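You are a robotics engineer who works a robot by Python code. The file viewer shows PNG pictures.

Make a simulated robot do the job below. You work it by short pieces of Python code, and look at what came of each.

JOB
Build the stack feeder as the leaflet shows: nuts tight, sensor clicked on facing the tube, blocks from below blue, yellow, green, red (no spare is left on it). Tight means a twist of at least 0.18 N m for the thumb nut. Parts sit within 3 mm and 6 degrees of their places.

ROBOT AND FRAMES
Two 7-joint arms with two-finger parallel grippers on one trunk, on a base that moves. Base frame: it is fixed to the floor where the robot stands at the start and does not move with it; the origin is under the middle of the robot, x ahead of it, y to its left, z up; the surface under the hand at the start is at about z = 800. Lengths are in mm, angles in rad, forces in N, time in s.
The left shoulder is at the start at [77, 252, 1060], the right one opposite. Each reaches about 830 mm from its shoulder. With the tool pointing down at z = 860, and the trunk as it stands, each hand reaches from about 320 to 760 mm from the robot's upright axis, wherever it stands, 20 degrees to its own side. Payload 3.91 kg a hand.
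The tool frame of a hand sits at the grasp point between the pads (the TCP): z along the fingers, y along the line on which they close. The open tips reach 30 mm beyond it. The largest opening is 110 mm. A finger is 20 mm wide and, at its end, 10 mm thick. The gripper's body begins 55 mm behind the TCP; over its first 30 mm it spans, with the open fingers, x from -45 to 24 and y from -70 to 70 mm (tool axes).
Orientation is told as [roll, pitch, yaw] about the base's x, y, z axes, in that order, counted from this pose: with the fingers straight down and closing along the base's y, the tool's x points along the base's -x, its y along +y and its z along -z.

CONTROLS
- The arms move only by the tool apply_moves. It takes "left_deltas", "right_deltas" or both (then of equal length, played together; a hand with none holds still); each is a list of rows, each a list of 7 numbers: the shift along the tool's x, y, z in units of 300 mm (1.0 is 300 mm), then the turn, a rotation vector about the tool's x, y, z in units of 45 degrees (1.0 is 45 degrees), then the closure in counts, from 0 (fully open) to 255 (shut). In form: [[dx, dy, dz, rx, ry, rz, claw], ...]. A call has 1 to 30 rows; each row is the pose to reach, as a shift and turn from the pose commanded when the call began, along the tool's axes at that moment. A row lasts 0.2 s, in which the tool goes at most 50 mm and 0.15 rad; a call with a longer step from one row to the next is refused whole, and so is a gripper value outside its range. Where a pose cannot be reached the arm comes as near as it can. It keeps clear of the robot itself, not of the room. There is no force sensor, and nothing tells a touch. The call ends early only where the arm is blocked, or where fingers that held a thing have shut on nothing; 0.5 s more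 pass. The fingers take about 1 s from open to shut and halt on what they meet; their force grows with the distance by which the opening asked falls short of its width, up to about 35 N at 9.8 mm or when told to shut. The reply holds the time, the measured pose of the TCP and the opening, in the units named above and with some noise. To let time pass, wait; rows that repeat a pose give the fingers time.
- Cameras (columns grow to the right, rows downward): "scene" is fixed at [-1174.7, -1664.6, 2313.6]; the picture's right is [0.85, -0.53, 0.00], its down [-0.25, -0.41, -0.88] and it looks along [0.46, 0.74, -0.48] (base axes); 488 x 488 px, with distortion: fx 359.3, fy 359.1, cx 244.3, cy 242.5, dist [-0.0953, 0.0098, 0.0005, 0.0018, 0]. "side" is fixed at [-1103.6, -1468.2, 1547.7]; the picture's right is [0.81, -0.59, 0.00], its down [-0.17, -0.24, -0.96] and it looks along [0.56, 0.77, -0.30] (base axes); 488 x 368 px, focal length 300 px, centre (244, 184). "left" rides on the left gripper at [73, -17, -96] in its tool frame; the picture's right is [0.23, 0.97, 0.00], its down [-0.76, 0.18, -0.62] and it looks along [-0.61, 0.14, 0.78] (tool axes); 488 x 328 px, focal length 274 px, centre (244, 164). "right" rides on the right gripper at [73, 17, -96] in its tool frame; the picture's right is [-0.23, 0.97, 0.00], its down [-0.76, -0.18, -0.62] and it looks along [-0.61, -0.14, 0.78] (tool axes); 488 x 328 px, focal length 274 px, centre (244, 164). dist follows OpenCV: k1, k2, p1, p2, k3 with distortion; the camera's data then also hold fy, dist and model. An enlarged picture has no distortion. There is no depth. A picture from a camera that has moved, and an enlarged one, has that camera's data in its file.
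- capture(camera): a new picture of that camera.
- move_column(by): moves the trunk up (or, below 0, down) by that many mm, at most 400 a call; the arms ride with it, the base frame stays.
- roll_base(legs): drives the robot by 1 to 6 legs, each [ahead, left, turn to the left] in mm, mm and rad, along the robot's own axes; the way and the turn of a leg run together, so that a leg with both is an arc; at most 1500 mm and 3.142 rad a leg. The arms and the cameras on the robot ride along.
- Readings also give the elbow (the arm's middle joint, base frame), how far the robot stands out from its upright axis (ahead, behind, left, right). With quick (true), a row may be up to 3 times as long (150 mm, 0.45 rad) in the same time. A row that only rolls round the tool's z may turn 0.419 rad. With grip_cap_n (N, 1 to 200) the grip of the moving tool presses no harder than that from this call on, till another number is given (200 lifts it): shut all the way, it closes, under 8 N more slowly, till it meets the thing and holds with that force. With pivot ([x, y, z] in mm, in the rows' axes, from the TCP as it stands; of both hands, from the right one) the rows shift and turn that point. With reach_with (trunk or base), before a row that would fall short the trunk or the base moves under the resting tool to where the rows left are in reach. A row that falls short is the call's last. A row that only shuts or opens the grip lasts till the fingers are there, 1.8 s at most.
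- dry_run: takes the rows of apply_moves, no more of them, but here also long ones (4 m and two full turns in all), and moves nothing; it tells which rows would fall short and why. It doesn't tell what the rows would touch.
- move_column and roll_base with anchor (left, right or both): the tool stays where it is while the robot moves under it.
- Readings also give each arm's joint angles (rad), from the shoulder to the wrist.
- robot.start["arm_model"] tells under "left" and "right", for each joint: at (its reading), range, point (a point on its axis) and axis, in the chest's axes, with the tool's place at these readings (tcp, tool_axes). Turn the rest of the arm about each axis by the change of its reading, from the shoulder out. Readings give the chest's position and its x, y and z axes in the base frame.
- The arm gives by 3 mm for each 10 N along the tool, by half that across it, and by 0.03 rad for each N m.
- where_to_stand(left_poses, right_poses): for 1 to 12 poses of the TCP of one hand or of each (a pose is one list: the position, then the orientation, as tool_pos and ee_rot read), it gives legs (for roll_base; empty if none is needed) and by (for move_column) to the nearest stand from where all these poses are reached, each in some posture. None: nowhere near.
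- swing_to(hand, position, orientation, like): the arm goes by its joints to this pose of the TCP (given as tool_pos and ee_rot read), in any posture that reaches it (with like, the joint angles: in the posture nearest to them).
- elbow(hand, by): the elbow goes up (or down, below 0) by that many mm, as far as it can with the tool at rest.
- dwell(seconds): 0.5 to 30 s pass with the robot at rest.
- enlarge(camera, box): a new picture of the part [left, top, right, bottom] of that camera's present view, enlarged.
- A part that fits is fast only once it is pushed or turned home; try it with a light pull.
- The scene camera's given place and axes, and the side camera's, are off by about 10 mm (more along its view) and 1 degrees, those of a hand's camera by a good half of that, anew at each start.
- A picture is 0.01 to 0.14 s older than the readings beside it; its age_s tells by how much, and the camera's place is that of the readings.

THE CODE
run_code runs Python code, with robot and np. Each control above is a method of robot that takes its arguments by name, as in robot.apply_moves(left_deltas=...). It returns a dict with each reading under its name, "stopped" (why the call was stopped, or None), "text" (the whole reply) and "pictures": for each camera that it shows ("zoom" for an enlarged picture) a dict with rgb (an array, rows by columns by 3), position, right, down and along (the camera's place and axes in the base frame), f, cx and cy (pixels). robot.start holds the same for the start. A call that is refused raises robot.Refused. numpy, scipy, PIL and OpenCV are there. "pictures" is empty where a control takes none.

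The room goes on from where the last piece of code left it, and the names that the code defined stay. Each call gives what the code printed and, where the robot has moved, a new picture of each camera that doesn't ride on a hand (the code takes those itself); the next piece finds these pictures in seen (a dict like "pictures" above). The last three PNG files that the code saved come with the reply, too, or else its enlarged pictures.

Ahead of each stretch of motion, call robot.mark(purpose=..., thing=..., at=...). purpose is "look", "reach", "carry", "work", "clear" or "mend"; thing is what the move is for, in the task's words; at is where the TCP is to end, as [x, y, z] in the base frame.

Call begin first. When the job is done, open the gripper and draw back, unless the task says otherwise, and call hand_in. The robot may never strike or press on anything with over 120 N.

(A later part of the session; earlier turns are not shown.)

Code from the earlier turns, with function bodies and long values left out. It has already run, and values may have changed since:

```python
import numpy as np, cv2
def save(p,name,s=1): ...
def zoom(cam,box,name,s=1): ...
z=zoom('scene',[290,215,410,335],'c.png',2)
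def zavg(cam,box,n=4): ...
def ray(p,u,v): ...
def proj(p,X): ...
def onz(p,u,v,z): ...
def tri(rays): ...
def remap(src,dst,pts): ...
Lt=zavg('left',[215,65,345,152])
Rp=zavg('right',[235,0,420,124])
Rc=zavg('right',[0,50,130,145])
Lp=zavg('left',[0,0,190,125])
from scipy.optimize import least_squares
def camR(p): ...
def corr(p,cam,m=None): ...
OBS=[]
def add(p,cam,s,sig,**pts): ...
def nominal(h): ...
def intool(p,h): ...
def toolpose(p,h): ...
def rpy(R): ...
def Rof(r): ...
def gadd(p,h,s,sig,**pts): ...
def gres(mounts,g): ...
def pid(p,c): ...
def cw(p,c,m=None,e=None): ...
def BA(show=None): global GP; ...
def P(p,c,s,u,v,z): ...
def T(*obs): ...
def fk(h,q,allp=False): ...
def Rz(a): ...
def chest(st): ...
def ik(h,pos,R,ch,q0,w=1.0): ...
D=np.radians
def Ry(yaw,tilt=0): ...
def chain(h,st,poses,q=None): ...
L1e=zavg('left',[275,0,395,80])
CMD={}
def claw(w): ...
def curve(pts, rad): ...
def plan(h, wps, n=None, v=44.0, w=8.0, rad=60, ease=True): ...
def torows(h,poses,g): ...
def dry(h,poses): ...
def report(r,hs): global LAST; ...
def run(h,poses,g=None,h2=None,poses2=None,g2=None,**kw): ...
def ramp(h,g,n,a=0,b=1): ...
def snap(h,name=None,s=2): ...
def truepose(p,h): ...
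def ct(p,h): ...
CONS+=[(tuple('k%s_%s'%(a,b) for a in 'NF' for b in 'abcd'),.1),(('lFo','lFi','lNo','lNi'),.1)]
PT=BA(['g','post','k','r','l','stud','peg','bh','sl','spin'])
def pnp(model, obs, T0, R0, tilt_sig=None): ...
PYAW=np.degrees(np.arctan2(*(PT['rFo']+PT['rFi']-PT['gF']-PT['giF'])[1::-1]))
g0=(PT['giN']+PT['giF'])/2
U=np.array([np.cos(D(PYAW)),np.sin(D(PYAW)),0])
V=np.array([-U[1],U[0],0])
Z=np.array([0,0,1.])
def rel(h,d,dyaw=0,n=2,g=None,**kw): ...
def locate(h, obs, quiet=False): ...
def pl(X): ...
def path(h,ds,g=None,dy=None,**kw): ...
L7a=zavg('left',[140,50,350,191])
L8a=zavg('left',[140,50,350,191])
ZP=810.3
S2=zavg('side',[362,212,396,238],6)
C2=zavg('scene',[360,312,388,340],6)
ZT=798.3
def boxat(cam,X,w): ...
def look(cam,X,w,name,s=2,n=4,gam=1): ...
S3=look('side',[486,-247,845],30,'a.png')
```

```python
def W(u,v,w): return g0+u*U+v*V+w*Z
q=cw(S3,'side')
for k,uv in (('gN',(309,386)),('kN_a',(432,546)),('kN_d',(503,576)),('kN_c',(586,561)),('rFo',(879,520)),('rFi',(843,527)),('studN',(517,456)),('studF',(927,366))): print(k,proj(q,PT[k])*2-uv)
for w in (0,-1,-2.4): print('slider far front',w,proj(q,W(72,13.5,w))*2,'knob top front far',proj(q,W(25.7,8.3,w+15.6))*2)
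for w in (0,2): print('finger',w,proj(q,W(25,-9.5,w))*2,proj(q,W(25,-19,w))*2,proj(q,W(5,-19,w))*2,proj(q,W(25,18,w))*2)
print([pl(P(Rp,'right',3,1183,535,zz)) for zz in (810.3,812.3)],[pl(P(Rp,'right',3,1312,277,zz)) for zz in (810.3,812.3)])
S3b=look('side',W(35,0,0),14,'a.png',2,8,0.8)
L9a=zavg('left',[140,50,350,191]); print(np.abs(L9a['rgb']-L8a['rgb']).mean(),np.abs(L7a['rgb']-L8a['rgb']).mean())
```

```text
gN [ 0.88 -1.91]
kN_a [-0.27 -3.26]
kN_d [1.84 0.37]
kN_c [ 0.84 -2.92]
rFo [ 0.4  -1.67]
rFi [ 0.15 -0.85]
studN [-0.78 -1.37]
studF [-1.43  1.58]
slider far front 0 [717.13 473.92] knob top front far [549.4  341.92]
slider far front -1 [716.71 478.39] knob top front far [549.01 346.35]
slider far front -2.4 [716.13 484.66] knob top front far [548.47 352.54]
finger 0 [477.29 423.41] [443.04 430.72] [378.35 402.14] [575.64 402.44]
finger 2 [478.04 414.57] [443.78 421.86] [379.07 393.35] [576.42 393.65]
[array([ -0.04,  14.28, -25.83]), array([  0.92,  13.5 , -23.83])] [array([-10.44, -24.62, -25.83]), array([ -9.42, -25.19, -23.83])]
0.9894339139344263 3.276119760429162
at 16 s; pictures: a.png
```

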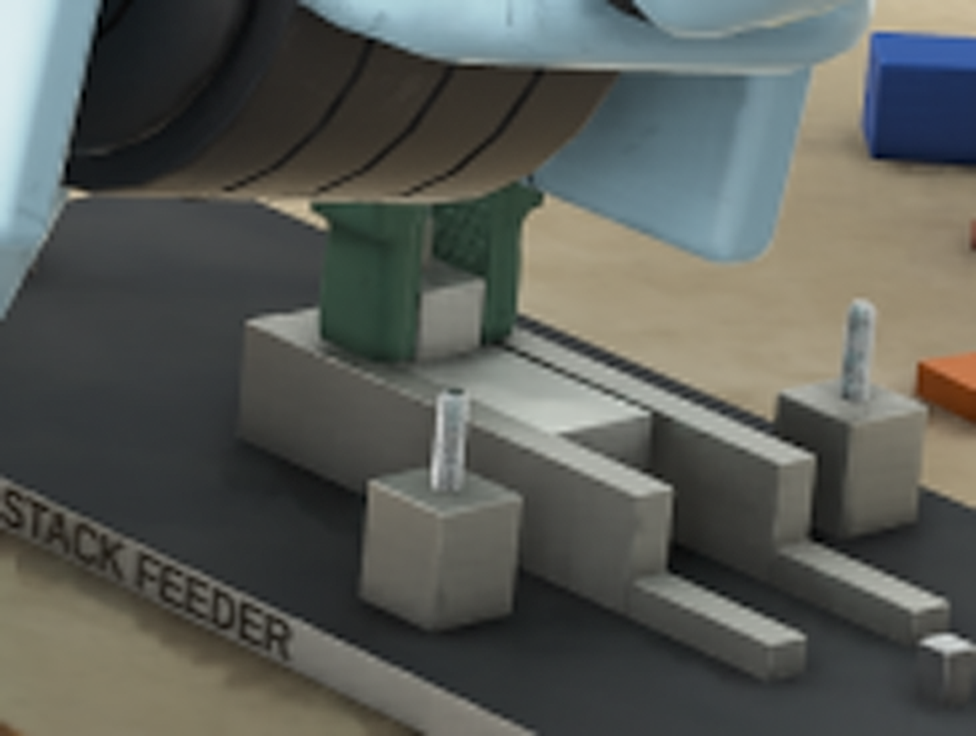

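```python
robot.mark(purpose='clear',thing='slider',at=[690,-140,1050])
p0=CMD['left'][0].copy()
pre=[np.r_[p0+3.9*Z,-98.8],np.r_[p0+4.0*Z,-98.8],np.r_[p0+4.0*Z,-98.8]]
run('left',pre,[255,255,claw(32)])
ps=plan('left',[np.r_[p0[:2],960,-98.8],[690,-140,1050,171.3]],rad=45); print(len(ps))
dry('left',ps[::2][-30:])
L10=snap('left'); L10a=zavg('left',[140,50,350,191]); save(L10a,'a.png',3)
```

```text
left t 17.0 cmd [ 486.45 -247.12  868.24] -98.8 dev [-0.35 -1.18 -0.24] rot(deg) [-0.1   0.13 -0.09] w 32.1 q [ 2.22  0.34 -1.66  2.06 -1.53  1.48 -3.  ] elb [549.1, 53.4, 1084.3] chest [160.7, -224.7, 1069.8]
36
every row is in reach
left cam-dev [ 0.87 -1.   -0.24] [ 0.07  0.06 -0.08]
at 17 s; pictures: scene, side, a.png
```

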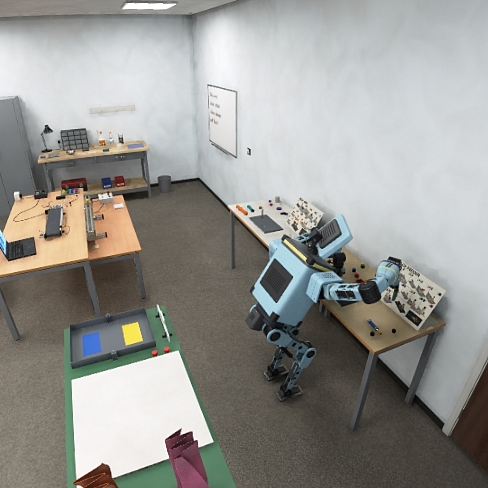

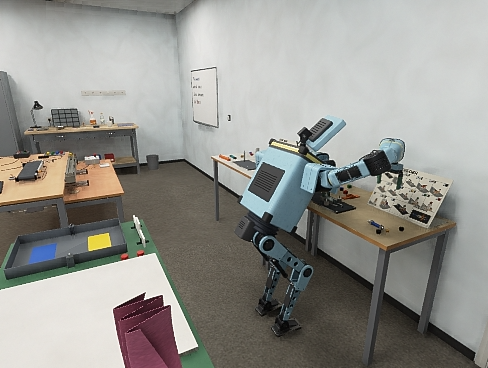

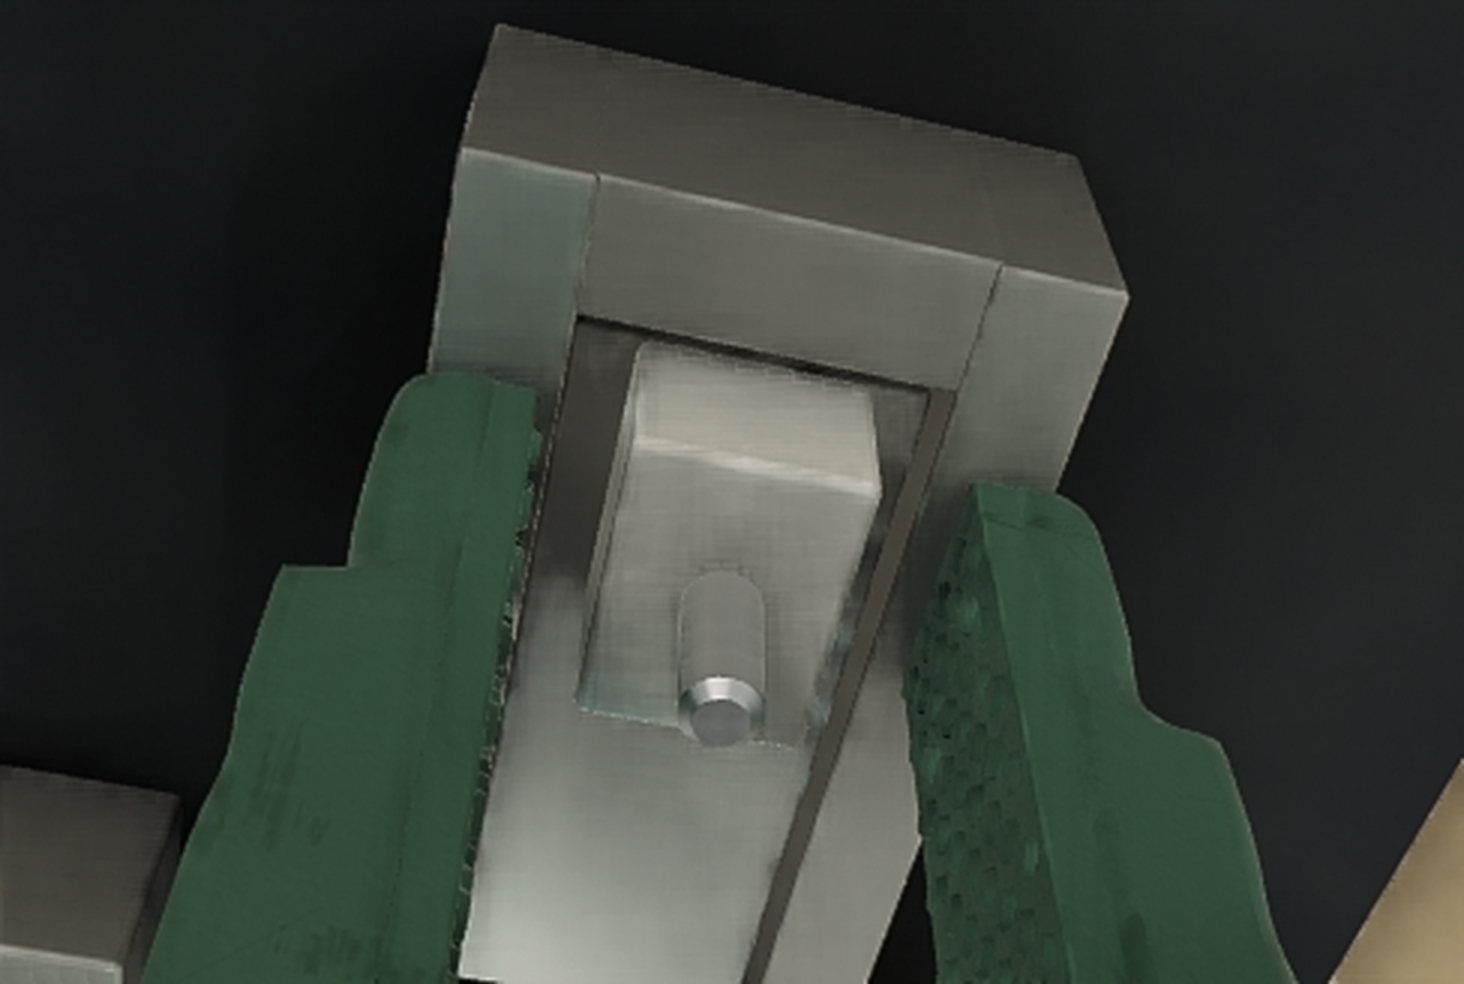

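```python
t,R=locate('left',[(L10a,3,'gN',461,147),(L10a,3,'gF',1130,293),(L10a,3,'giN',577,314),(L10a,3,'giF',958,392),(L10a,3,'kN_b',122,964)])
sp=P(L10a,'left',3,720,722,ZP+53.3); print(pl(sp),np.linalg.norm(sp-PT['post']))
if np.linalg.norm(sp-PT['post'])<133.4:
    ps=plan('left',[np.r_[p0[:2],950,-98.8],[695,-135,1050,171.3]],rad=45,w=13); print(len(ps))
    run('left',ps,ramp('left',claw(80),len(ps),.2,.6),quick=True)
    L11=snap('left','a.png')
```

```text
located [ 486.65 -248.28  868.1 ] [ -0.09   0.05 -98.85] dev [ 0.19 -1.15 -0.14] e [-0.68 -0.15  0.1 ] res 1.08
[13.77 -0.57 27.47] 132.7776422020648
23
left t 22.0 cmd [ 695. -135. 1050.] 171.3 dev [ 1.4  1.1 -0.5] rot(deg) [-0.1   0.07  0.36] w 80.2 q [ 2.72  0.46 -1.96  1.36 -1.04  1.59  0.81] elb [496.8, 99.0, 1219.6] chest [161.7, -225.0, 1069.6]
left cam-dev [ 1.22  1.13 -0.04] [-0.02  0.05  0.28]
at 22 s; pictures: scene, side, a.png
```

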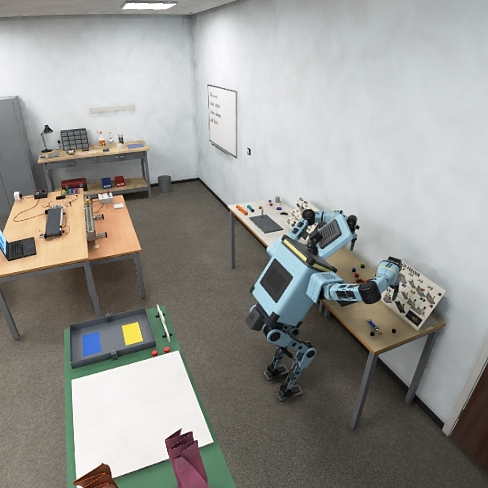

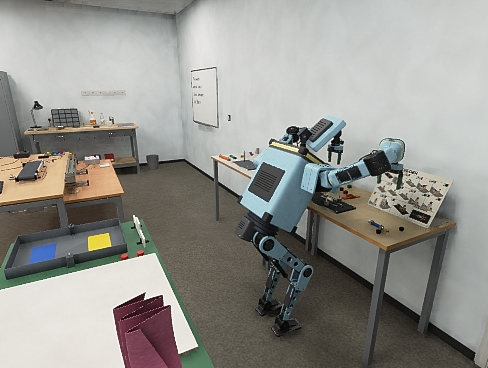

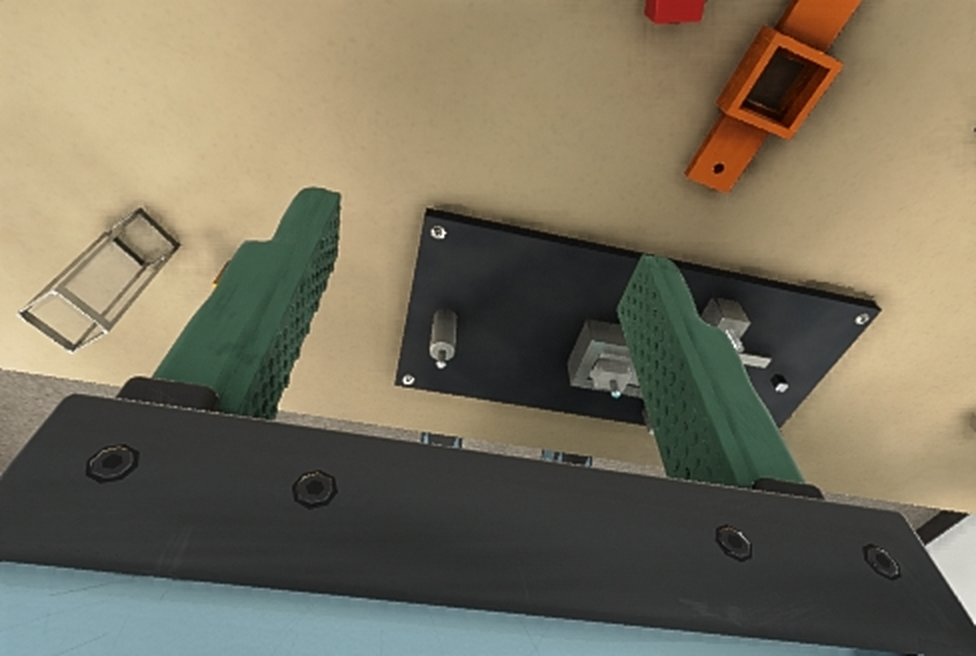

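```python
L11a=zavg('left',[190,108,335,205]); save(L11a,'a.png',3)
L11b=zavg('left',[305,5,450,102]); save(L11b,'b.png',2)
L11c=zavg('left',[0,98,122,180]); save(L11c,'c.png',3)
```

```text
at 22 s; pictures: a.png, b.png, c.png
```

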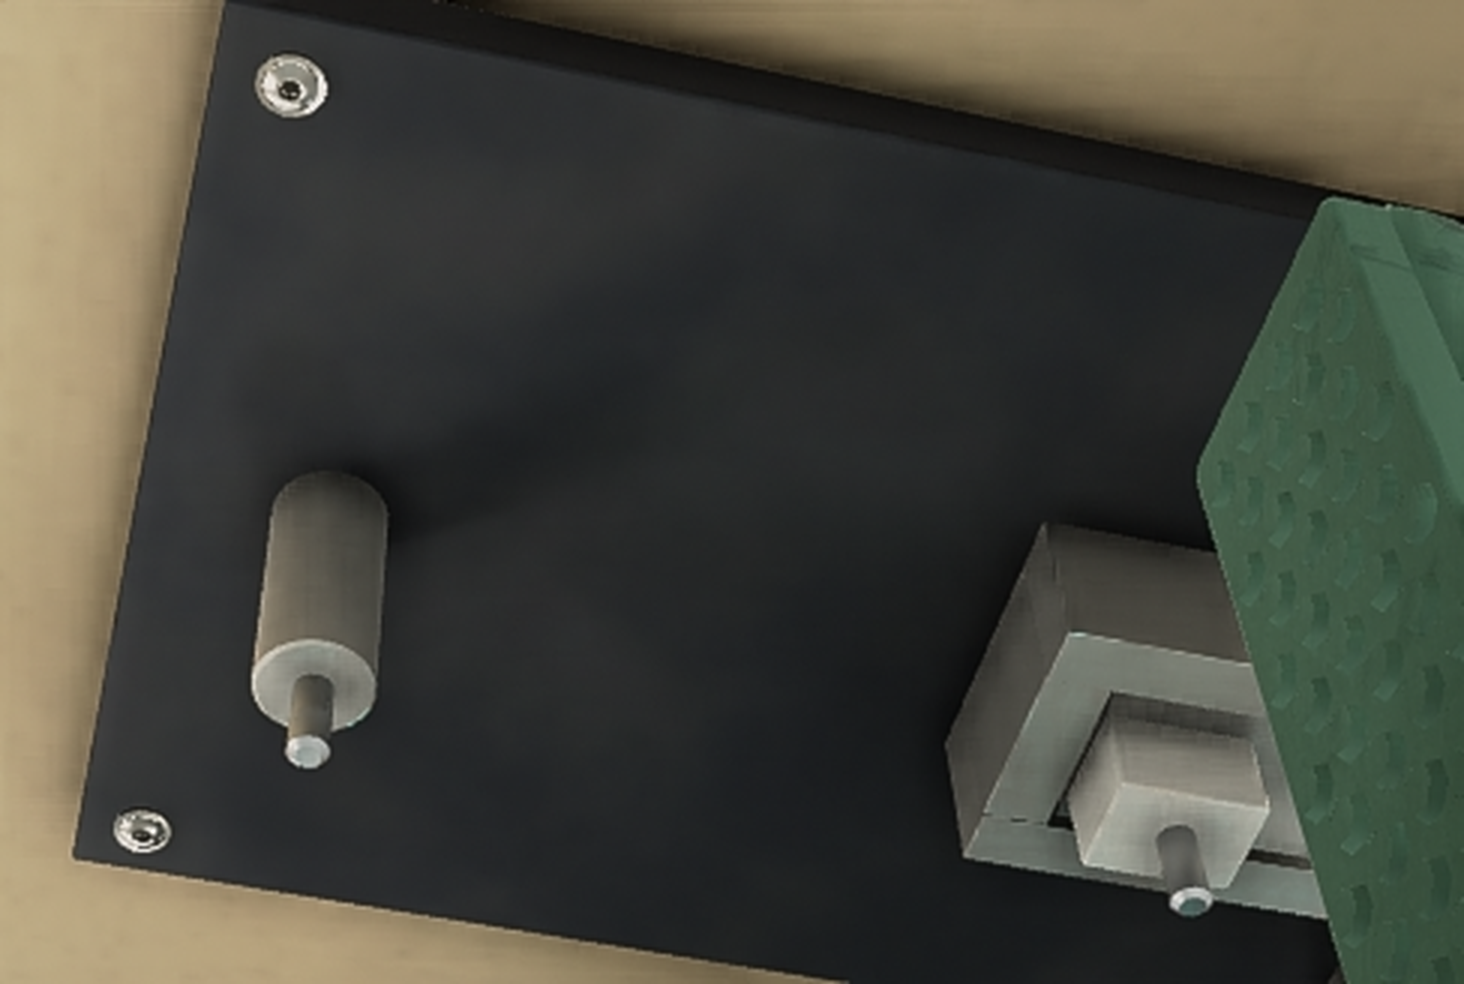

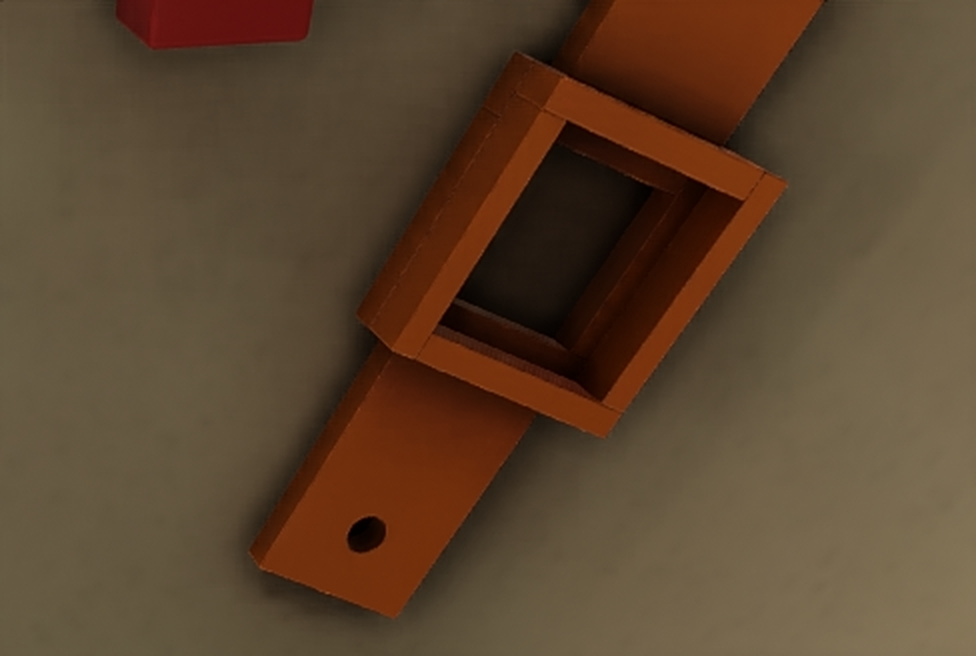

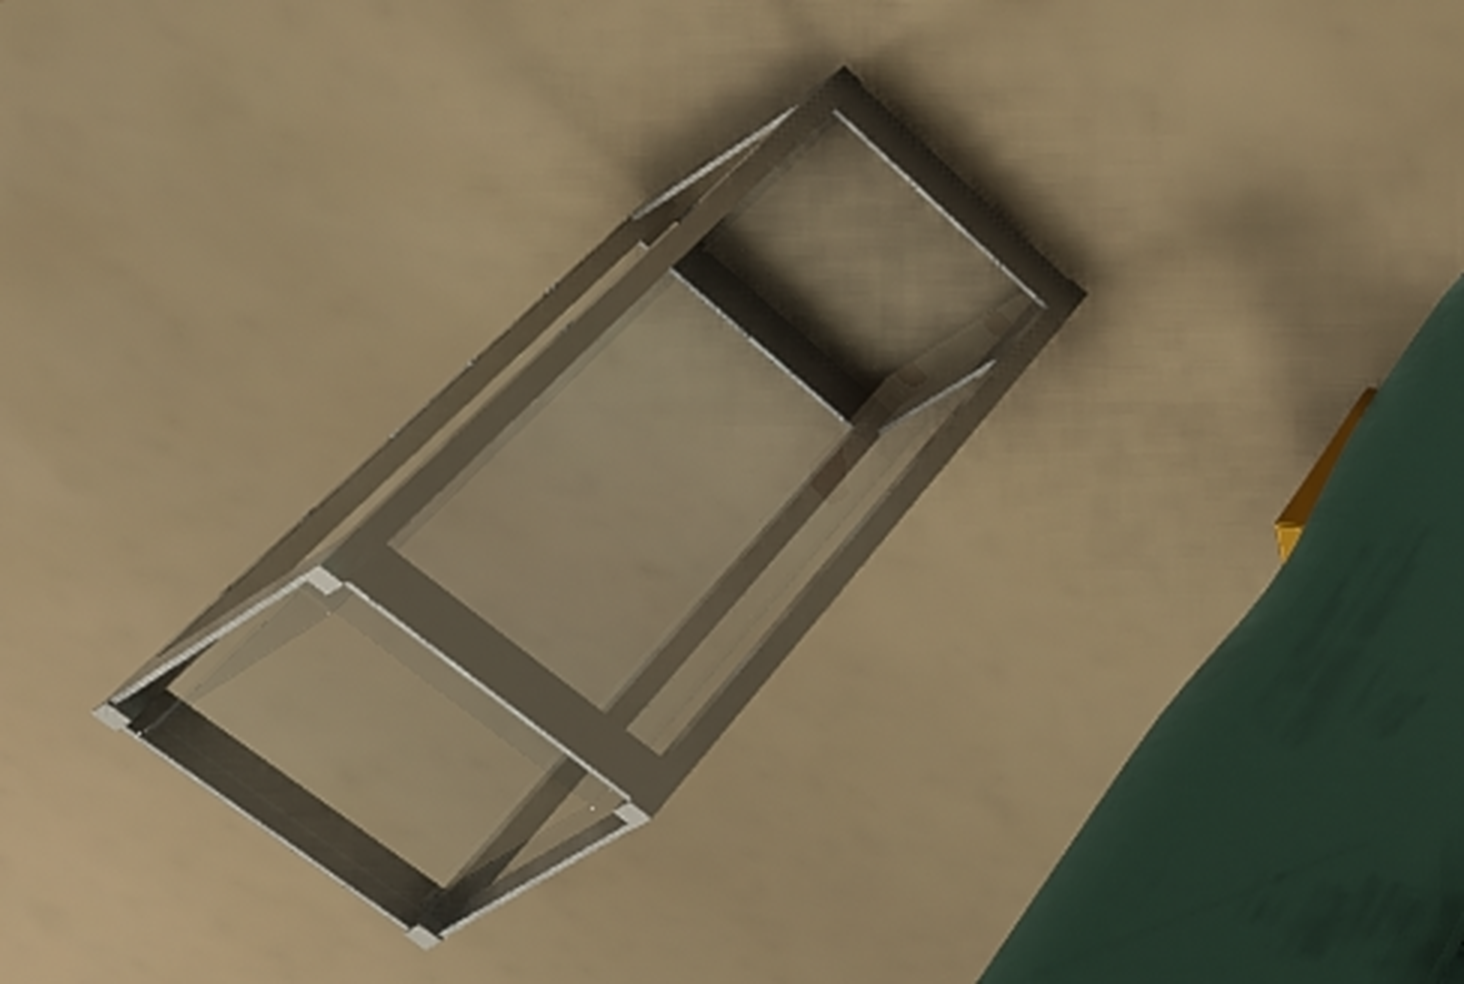

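```python
add(L11a,'left',3,.5,sB=(290,89),sA=(142,833),post=(307,754),gF=(1068,631),gN=(963,857),giF=(1111,692),giN=(1047,825),gF0=(1045,521),pin2=(1191,905),postS=(314,685))
add(L10a,'left',3,.5,gN=(461,147),gF=(1130,293),giN=(577,314),giF=(958,392),kN_b=(122,964),pin2=(720,722),gF0=(1076,155))
add(L11b,'left',2,.5,bhN=(366,534),bs_b=(392,351),bs_a=(606,437),bs_d=(789,183),bs_c=(565,74),bi_b=(439,324),bi_a=(602,400),bi_d=(742,201),bi_c=(567,120))
add(L11c,'left',3,.6,tb_d=(319,564),tb_a=(653,817),tb_b=(427,951),tb_c=(91,712),tb_a0=(1088,292))
add(Lt,'left',2,.6,tb_a=(473,514),tb_b=(656,457),tb_c=(695,599),tb_d=(523,648),tb_a0=(431,272))
add(L1e,'left',2,.6,postS=(846,104)); add(Lp,'left',3,.6,postS=(1123,458))
add(L11,'left',2,.5,sD=(862,319),peg=(782,386))
OBS[:]=[o for o in OBS if not(o[2] in('eyeS','eyeB','nut1') and o[1] in('side','scene'))]
add(S2,'side',2,1,eyeS=(215,243),eyeB=(735,511),nut1=(479,512)); add(C2,'scene',2,1,eyeS=(308,281),eyeB=(691,680),nut1=(444,680))
CONS+=[(('tb_a','tb_b','tb_c','tb_d'),.1),(('tb_a0','sl_a0','sen_b0'),.2)]
PT=BA(['g','post','pin','k','stud','peg','bh','tb','eye','nut','sl_a0'])
def replate():
    global g0,PYAW,U,V,ZP,ZT
    g0=(PT['giN']+PT['giF'])/2; d=PT['peg']-PT['post']; e=PT['studF']-PT['studN']
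    PYAW=np.degrees(np.arctan2(d[1],d[0])); print('plate yaw',PYAW,np.degrees(np.arctan2(e[1],e[0]))-90)
    U=np.array([np.cos(D(PYAW)),np.sin(D(PYAW)),0]); V=np.array([-U[1],U[0],0]); ZP=g0[2]-25.85; ZT=np.mean([PT[k][2] for k in('tb_a0','sl_a0','sen_b0')]); print(ZP,ZT)
replate(); print(np.linalg.norm(PT['pin2']-PT['post']))
dc=PT['eyeS']-PT['eyeB']; cy=np.degrees(np.arctan2(dc[1],dc[0])); dc/=np.linalg.norm(dc); gc=PT['eyeS']-72*dc; print(gc,cy)
robot.mark(purpose='reach',thing='cylinder',at=[float(gc[0]),float(gc[1]),834])
tgt=np.r_[gc[:2]-12*dc[:2],915]
r=robot.swing_to(hand='right',position=[float(v) for v in tgt],orientation=[0,0,float(D(cy))],like=[2.39,1.5,-1.62,2.24,1.71,-1.72,-0.76])
CMD['right']=[tgt,float(cy)]; report(r,['right','left'])
R2=snap('right','a.png')
```

```text
outlier left bi_b [-0.98  2.74]
  outlier left bi_b [-2.66  3.9 ]
left [-0.1  -2.15 -4.22] [-0.7  -0.18  0.21]
right [ 5.29  3.61 -8.89] [ 0.02 -0.13  0.18]
side [-1.39  5.98 -4.4 ] [-0.47  0.18  0.23]
scene [ -0.59   1.7  -13.2 ] [ 0.14  0.34 -0.  ]
GP [  9.65  55.21  30.04  22.78  25.07  45.72 -62.76   9.49  69.19   1.59]
left [ 359.4  -12.  1224.4] [-0.19 -1.01 -0.45] [0.3  1.09 0.65]
left [ 454.9 -284.2 1223.2] [-0.84  0.18  0.51] [-0.29 -0.5  -1.03]
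left [ 481.1 -170.5  998.9] [ 0.48  0.55 -1.  ] [ 0.37  0.85 -0.83]
left [ 481.9 -173.5  964.1] [-0.43  0.04 -0.05] [-0.36  0.24  0.27]
left [759.1 -61.1 997.2] [0.17 0.19 0.32] [-0.02 -0.06 -0.14]
left [ 771.  -127.7 1145.9] [-0.26 -0.3  -0.35] [-1.13  0.27  1.5 ]
right [ 339.  -391.4 1159.3] [0.95 0.82 0.61] [ 0.85 -0.55 -0.87]
right [ 377.4 -653.8 1158.6] [ 0.17 -0.43  0.47] [-0.2  -0.2  -0.17]
bhF [ 748.77 -319.72  805.39] [0.46 0.37 0.68]
bhN [ 641.03 -289.27  805.37] [0.34 0.32 0.67]
eyeB [ 384.84 -749.68  813.05] [1.04 0.89 0.86]
eyeS [ 415.71 -621.65  813.18] [0.5  0.64 0.76]
gF [ 514.17 -226.24  836.09] [0.3  0.29 0.64]
gF0 [ 513.96 -226.22  809.49] [0.31 0.31 0.71]
gN [ 466.12 -218.85  836.07] [0.31 0.3  0.64]
giF [ 502.82 -234.92  836.07] [0.3  0.3  0.64]
giN [ 474.32 -230.77  836.01] [0.31 0.3  0.64]
kF_a [ 521.72 -313.85  835.97] [0.35 0.34 0.66]
kF_c [ 539.71 -338.61  835.98] [0.36 0.35 0.66]
kF_d [ 518.4  -335.38  835.97] [0.35 0.35 0.66]
kN_a [ 411.13 -296.78  835.99] [0.36 0.35 0.65]
kN_b [ 432.69 -299.8   835.97] [0.34 0.35 0.65]
kN_c [ 429.55 -321.48  835.98] [0.36 0.37 0.66]
kN_d [ 407.83 -318.16  835.97] [0.37 0.37 0.66]
nut1 [ 339.21 -723.64  815.4 ] [1.11 0.86 1.04]
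nut2 [ 468.84 -781.13  815.37] [0.72 0.75 1.03]
peg [ 462.69 -401.7   821.01] [0.44 0.42 0.8 ]
pin2 [ 485.92 -246.14  863.69] [0.32 0.36 0.68]
post [ 506.87 -115.4   863.82] [0.31 0.32 0.64]
postS [ 506.59 -115.29  849.48] [0.32 0.33 0.67]
sl_a0 [753.82   9.43 798.19] [0.45 0.42 0.71]
studF [ 530.79 -326.37  856.96] [0.34 0.33 0.66]
studN [ 420.18 -308.94  856.96] [0.35 0.35 0.65]
tb_a [550.63  79.64 898.18] [0.39 0.45 0.63]
tb_a0 [550.63  79.83 798.2 ] [0.41 0.47 0.7 ]
tb_b [530.88 108.76 898.25] [0.4  0.48 0.64]
tb_c [560.08 128.26 898.19] [0.41 0.5  0.64]
tb_d [579.38  99.42 898.1 ] [0.4  0.47 0.64]
rms 0.6495992390301233
plate yaw -98.77392465989996 -98.95134766520934
810.1897311434064 798.214220671491
132.40527913184658
[ 398.83 -691.65  813.11] 76.44523564591688
right t 26.6 cmd [ 396.02 -703.31  915.  ] 76.45 dev [ 0.38 -1.09  0.7 ] rot(deg) [-0.1   0.08  0.16] w 110.1 q [ 2.04  1.59 -1.31  2.2   1.67 -1.7  -0.88] elb [109.3, -810.4, 1061.4] chest [161.1, -225.5, 1069.0]
left t 26.6 cmd [ 695. -135. 1050.] 171.3 dev [1.3 1.7 1.3] rot(deg) [-0.06  0.01  0.13] w 80.2 q [ 2.72  0.46 -1.95  1.36 -1.04  1.59  0.81] elb [496.8, 99.0, 1219.6] chest [161.1, -225.5, 1069.0]
right cam-dev [-1.58  0.93 -0.18] [-0.06  0.02  0.06]
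at 27 s; pictures: scene, side, a.png
```

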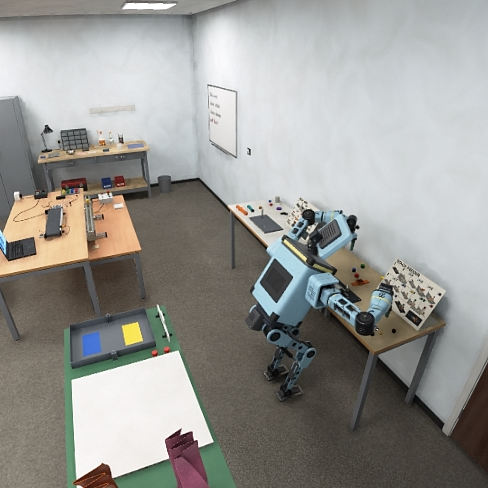

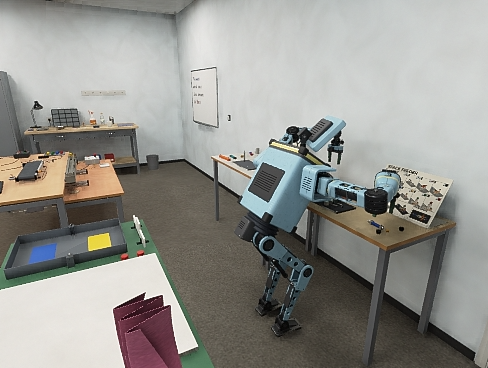

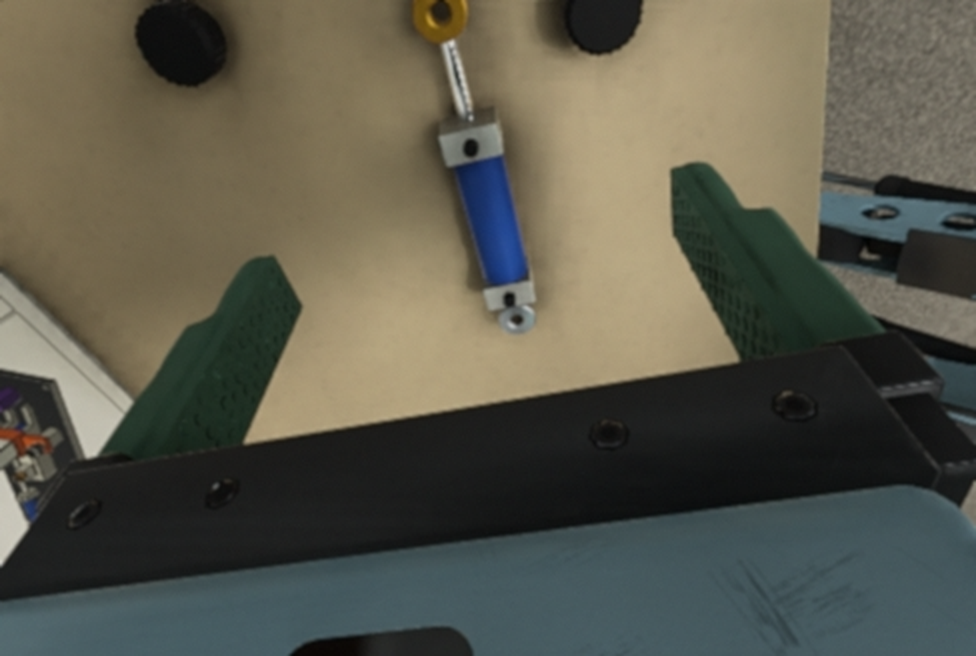

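```python
def zs(cam,box,name,s=2,gam=1,n=4):
    p=zavg(cam,box,n); save({'rgb':255*(p['rgb']/255)**gam},name,s); return p
R2a=zs('right',[195,0,335,94],'a.png',2,.6)
R2b=zs('right',[212,122,294,177],'b.png',2,.8)
R2c=zs('right',[50,0,132,55],'c.png',2,.45)
```

```text
at 27 s; pictures: a.png, b.png, c.png
```

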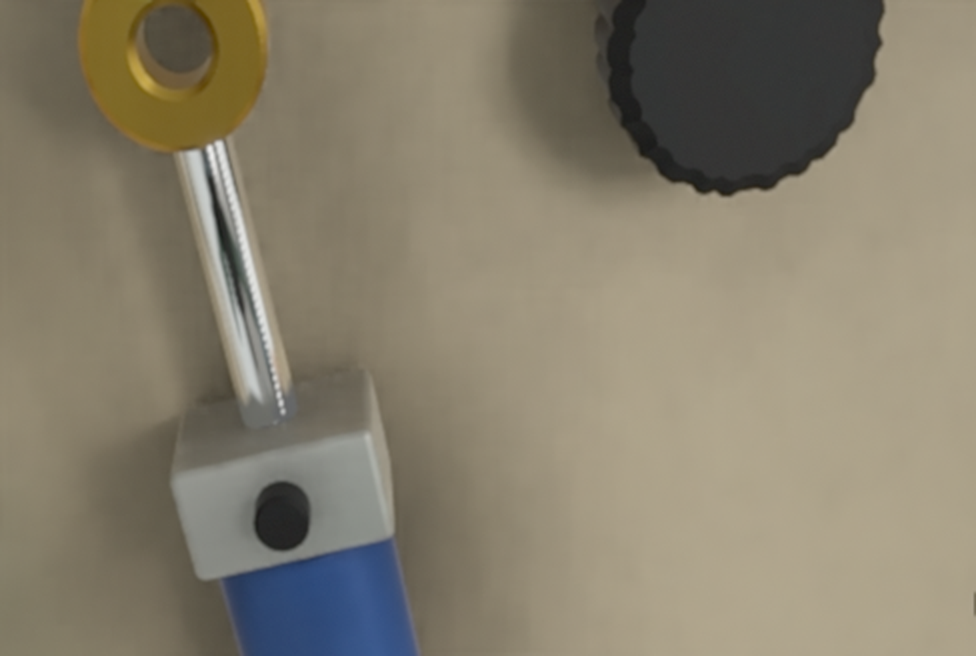

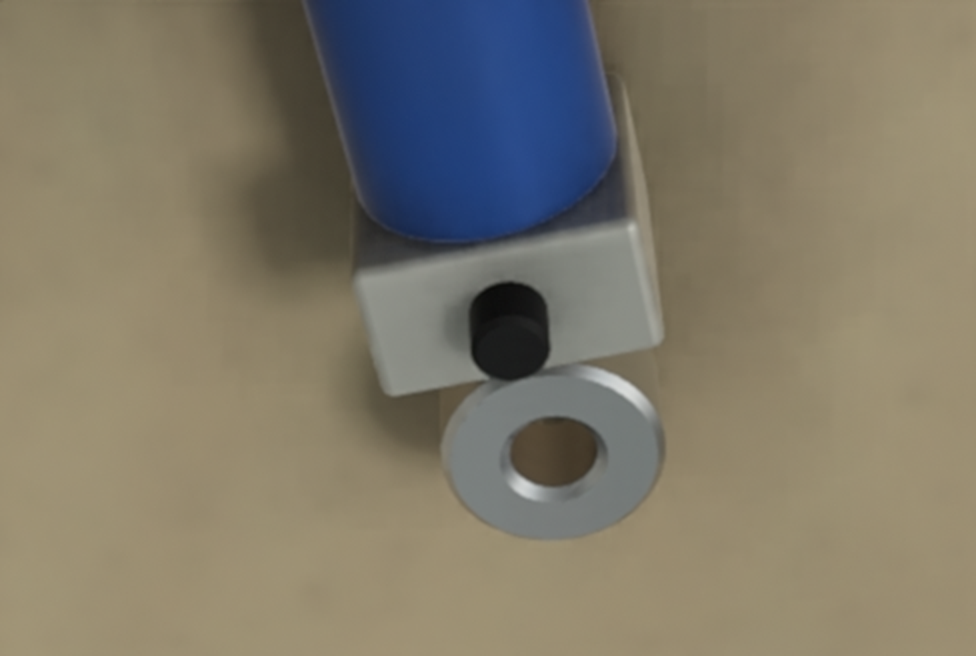

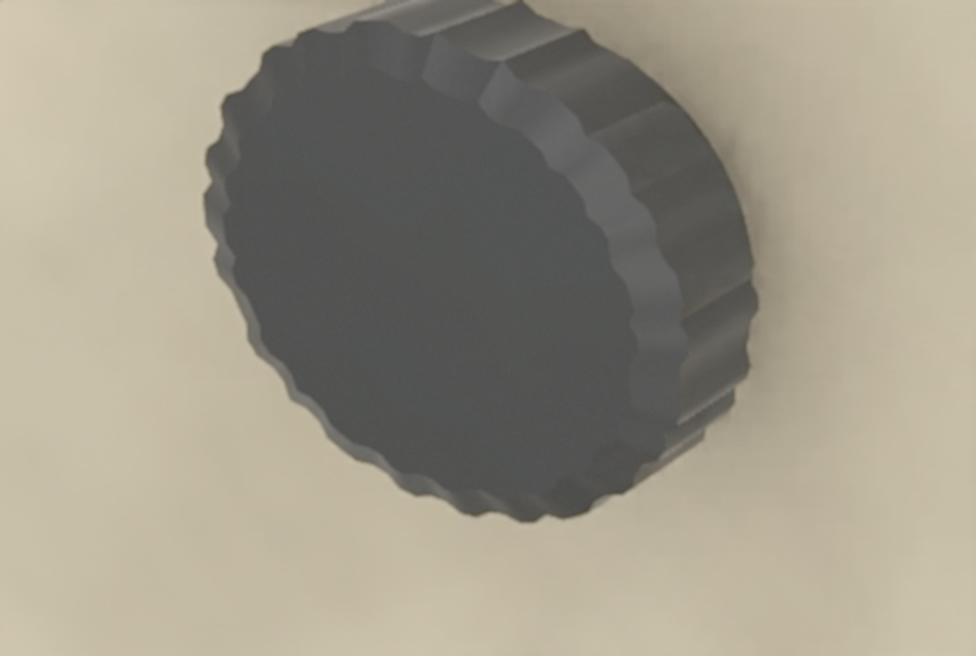

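```python
def circ(p,c,s,pts,zz,q=None):
    q=cw(p,c) if q is None else q
    X=np.array([onz(q,u/s,v/s,zz)[:2] for u,v in pts]); sol=least_squares(lambda a:np.linalg.norm(X-a[:2],axis=1)-a[2],np.r_[X.mean(0),10])
    print('circle',sol.x,'res',np.abs(sol.fun).max().round(2)); return np.r_[sol.x[:2],zz]
OBS[:]=[o for o in OBS if not(o[2]=='bi_b' and o[0] is L11b)]
n2=circ(R2c,'right',2,[(424,78),(479,104),(530,140),(572,185),(608,236),(627,286),(635,335),(228,215),(236,262),(262,328),(300,392),(380,455),(470,490),(545,494),(590,470),(618,440),(240,150),(275,95)],815.4)
n1=circ(R2a,'right',2,[(636,20),(629,60),(637,105),(658,145),(700,172),(745,178),(795,163),(835,135),(862,95),(876,45)],815.4)
q=cw(R2c,'right'); add(R2c,'right',1,1,nut2=proj(q,n2)); q=cw(R2a,'right'); add(R2a,'right',1,1,nut1=proj(q,n1))
add(R2a,'right',2,.6,eyeB=(174,47),cb_a=(370,430),cb_b=(394,536),cb_c=(198,582),cb_d=(171,477))
add(R2b,'right',2,.8,eyeS=(555,454),cs_a=(634,222),cs_b=(662,343),cs_c=(387,397),cs_d=(355,275))
add(Rc,'right',2,.8,cs_a=(392,105),cs_b=(454,105),cs_c=(499,219),cs_d=(438,219),cb_a=(11,104),cb_b=(72,103),cb_c=(127,217),cb_d=(67,216))
CONS+=[(tuple(a+b for a in('cs_','cb_') for b in 'abcd'),.1)]
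PT=BA(['cs','cb_','eye','nut','post','pin','stud']); replate()
t,R=truepose(R2a,'right'); print(t-CMD['right'][0],np.degrees(rpy(R)))
dc=PT['eyeS']-PT['eyeB']; cy=np.degrees(np.arctan2(dc[1],dc[0])); print(np.linalg.norm(dc),cy); dc/=np.linalg.norm(dc)
for k in ('cs_a','cs_b','cs_c','cs_d','cb_a','cb_b','cb_c','cb_d'): print(k,Rz(-D(cy))@(PT[k]-PT['eyeS']))
print(P(R2b,'right',2,510,452,812.5)-P(R2b,'right',2,599,452,812.5))
```

```text
circle [ 469.18 -780.26   11.02] res 0.2
circle [ 334.48 -724.17   11.57] res 0.17
  outlier scene nut2 [ 0.82 -2.68]
  outlier left bi_a [0.56 2.6 ]
left [-0.03 -2.21 -4.33] [-0.73 -0.21  0.22]
right [ 5.21  3.52 -9.01] [-0.02 -0.1   0.19]
side [-2.38  6.45 -1.13] [-0.47  0.22  0.17]
scene [-3.98  3.95 -9.17] [ 0.17  0.42 -0.07]
GP [  9.65  55.25  30.04  22.93  25.05  45.69 -62.86   9.52  69.23   1.56]
left [ 359.4  -12.  1224.4] [-0.15 -0.89 -0.43] [0.18 1.49 0.66]
left [ 454.9 -284.2 1223.2] [-1.01  0.37  0.34] [-0.17 -0.53 -1.01]
left [ 481.1 -170.5  998.9] [ 0.32  0.62 -0.93] [-0.07  0.42 -0.67]
left [ 481.9 -173.5  964.1] [-0.56  0.07  0.06] [-0.33  0.23  0.29]
left [759.1 -61.1 997.2] [0.05 0.22 0.37] [-0.06 -0.04 -0.13]
left [ 771.  -127.7 1145.9] [-0.36 -0.45 -0.39] [-1.17  0.33  0.87]
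right [ 339.  -391.4 1159.3] [0.81 0.87 0.39] [ 1.34 -0.4  -1.14]
right [ 360.9 -769.3 1010.9] [ 0.88 -0.33 -0.12] [ 0.42  0.03 -0.69]
right [ 377.4 -653.8 1158.6] [ 0.11 -0.47  0.79] [-0.28 -0.18  0.35]
cb_a [ 382.71 -710.06  820.05] [0.43 0.48 0.67]
cb_b [ 385.31 -698.94  820.07] [0.43 0.48 0.67]
cb_c [ 406.31 -704.12  820.16] [0.43 0.48 0.67]
cb_d [ 403.3  -715.25  820.13] [0.43 0.48 0.67]
cs_a [ 399.35 -642.4   820.06] [0.41 0.47 0.66]
cs_b [ 401.95 -631.43  820.06] [0.41 0.47 0.66]
cs_c [ 422.75 -636.33  820.08] [0.41 0.47 0.67]
cs_d [ 419.82 -647.49  820.08] [0.41 0.47 0.67]
eyeB [ 384.21 -748.68  813.62] [0.44 0.5  0.71]
eyeS [ 415.47 -620.89  813.64] [0.4  0.44 0.66]
nut1 [ 335.58 -724.83  817.81] [0.47 0.51 0.73]
nut2 [ 468.53 -780.43  817.73] [0.49 0.53 0.74]
pin2 [ 485.8  -246.    863.96] [0.3  0.34 0.63]
post [ 506.79 -115.34  864.02] [0.3  0.31 0.6 ]
postS [ 506.52 -115.23  849.71] [0.31 0.32 0.62]
studF [ 530.6  -326.14  857.22] [0.32 0.29 0.61]
studN [ 420.05 -308.77  857.21] [0.32 0.32 0.6 ]
rms 0.5983776088343965
plate yaw -98.80882923105561 -98.92894540072922
810.5063862020144 798.4695791148479
[-0.7  0.6 -0.3] [ 0.01  0.04 76.46]
131.55547228673078 76.25106369719103
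cs_a [-24.72  10.55   6.42]
cs_b [-13.45  10.64   6.41]
cs_c [-13.27 -10.73   6.44]
cs_d [-24.8  -10.54   6.44]
cb_a [-94.4   10.63   6.4 ]
cb_b [-82.98  10.75   6.43]
cb_c [-83.02 -10.88   6.52]
cb_d [-94.55 -10.6    6.48]
[ 6.38 -3.24  0.  ]
at 27 s; pictures: none, as the robot has not moved
```

```python
gc=PT['eyeS']-70*dc; dev=np.array([-0.4,0.2,0])
ps=plan('right',[np.r_[gc[:2]-dev[:2],870,cy-.15],np.r_[gc[:2]-dev[:2],833.5,cy-.15]],n=6,rad=20)
g=list(ramp('right',claw(36),len(ps),0,.7))+[255]
run('right',np.r_[ps,ps[-1:]],g,grip_cap_n=25)
R3=snap('right','a.png',3)
```

```text
right t 29.7 cmd [ 399.24 -689.09  833.5 ] 76.1 dev [-0.84 -0.01 -1.4 ] rot(deg) [-0.03  0.36 -0.01] w 19.3 q [ 1.86  1.57 -1.42  2.23  1.5  -1.48 -0.82] elb [116.8, -811.0, 1054.4] chest [161.2, -225.5, 1069.0]
right cam-dev [-1.44  1.6  -0.77] [-0.17  0.3   0.03]
at 30 s; pictures: scene, side, a.png
```

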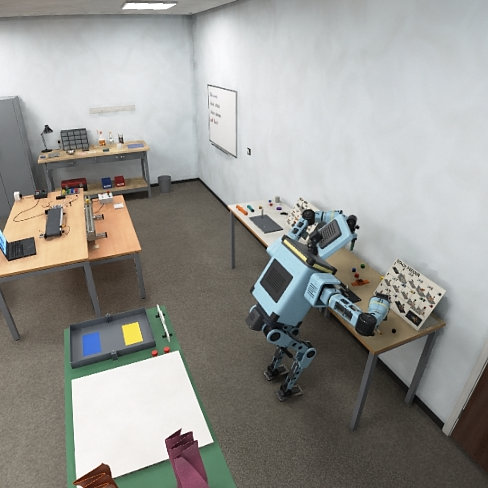

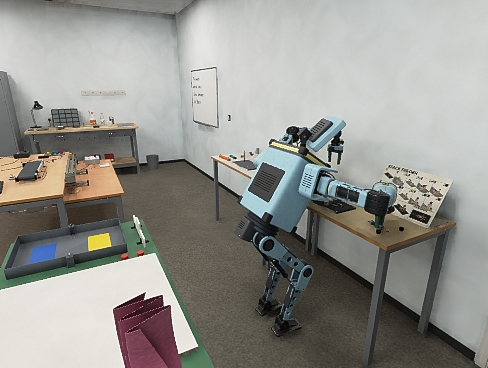

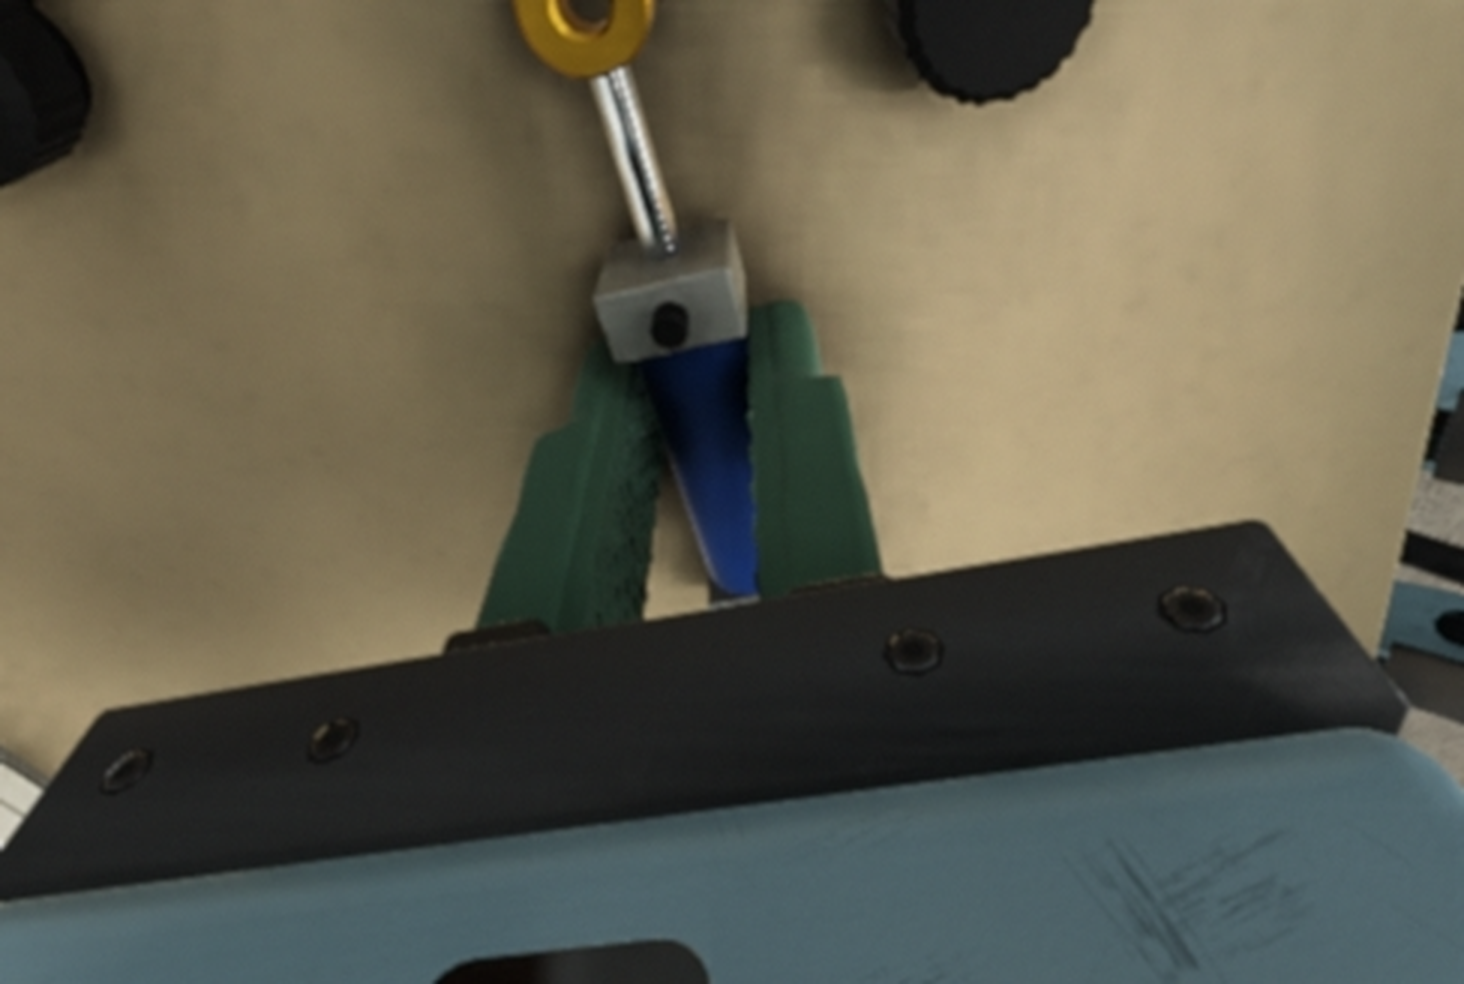

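```python
R3a=zavg('right',[130,0,320,128])
dp=PT['post']-PT['pin2']; py=np.degrees(np.arctan2(dp[1],dp[0])); dp/=np.linalg.norm(dp); tc=PT['post']-69.8*dp; print(tc,py)
robot.mark(purpose='carry',thing='cylinder',at=[float(tc[0]),float(tc[1]),877])
p0=CMD['right'][0]
ps=plan('right',[np.r_[p0[:2],935,77],np.r_[tc[:2],935,py-.15],np.r_[tc[:2],897,py-.15]],rad=50); print(len(ps)); dry('right',ps)
run('right',ps)
R4=snap('right'); R4a=zs('right',[130,0,320,128],'a.png',3,.8)
L12=snap('left'); L12a=zs('left',[195,140,335,234],'b.png',3,.8)
```

```text
[ 495.72 -184.26  863.99] 80.87113882436327
16
every row is in reach
right t 33.3 cmd [ 495.72 -184.26  897.  ] 80.72 dev [ 0.68 -0.54  0.4 ] rot(deg) [ 0.14 -0.2  -0.16] w 19.3 q [ 2.15 -0.02 -1.49  1.73  1.59 -1.65  0.19] elb [473.2, -493.1, 1060.5] chest [161.2, -225.7, 1069.0]
right cam-dev [-2.34 -0.08  0.3 ] [ 0.15 -0.25 -0.18]
left cam-dev [ 0.06 -0.29  0.88] [-0.1 -0.1  0.2]
at 33 s; pictures: scene, side, a.png, b.png
```

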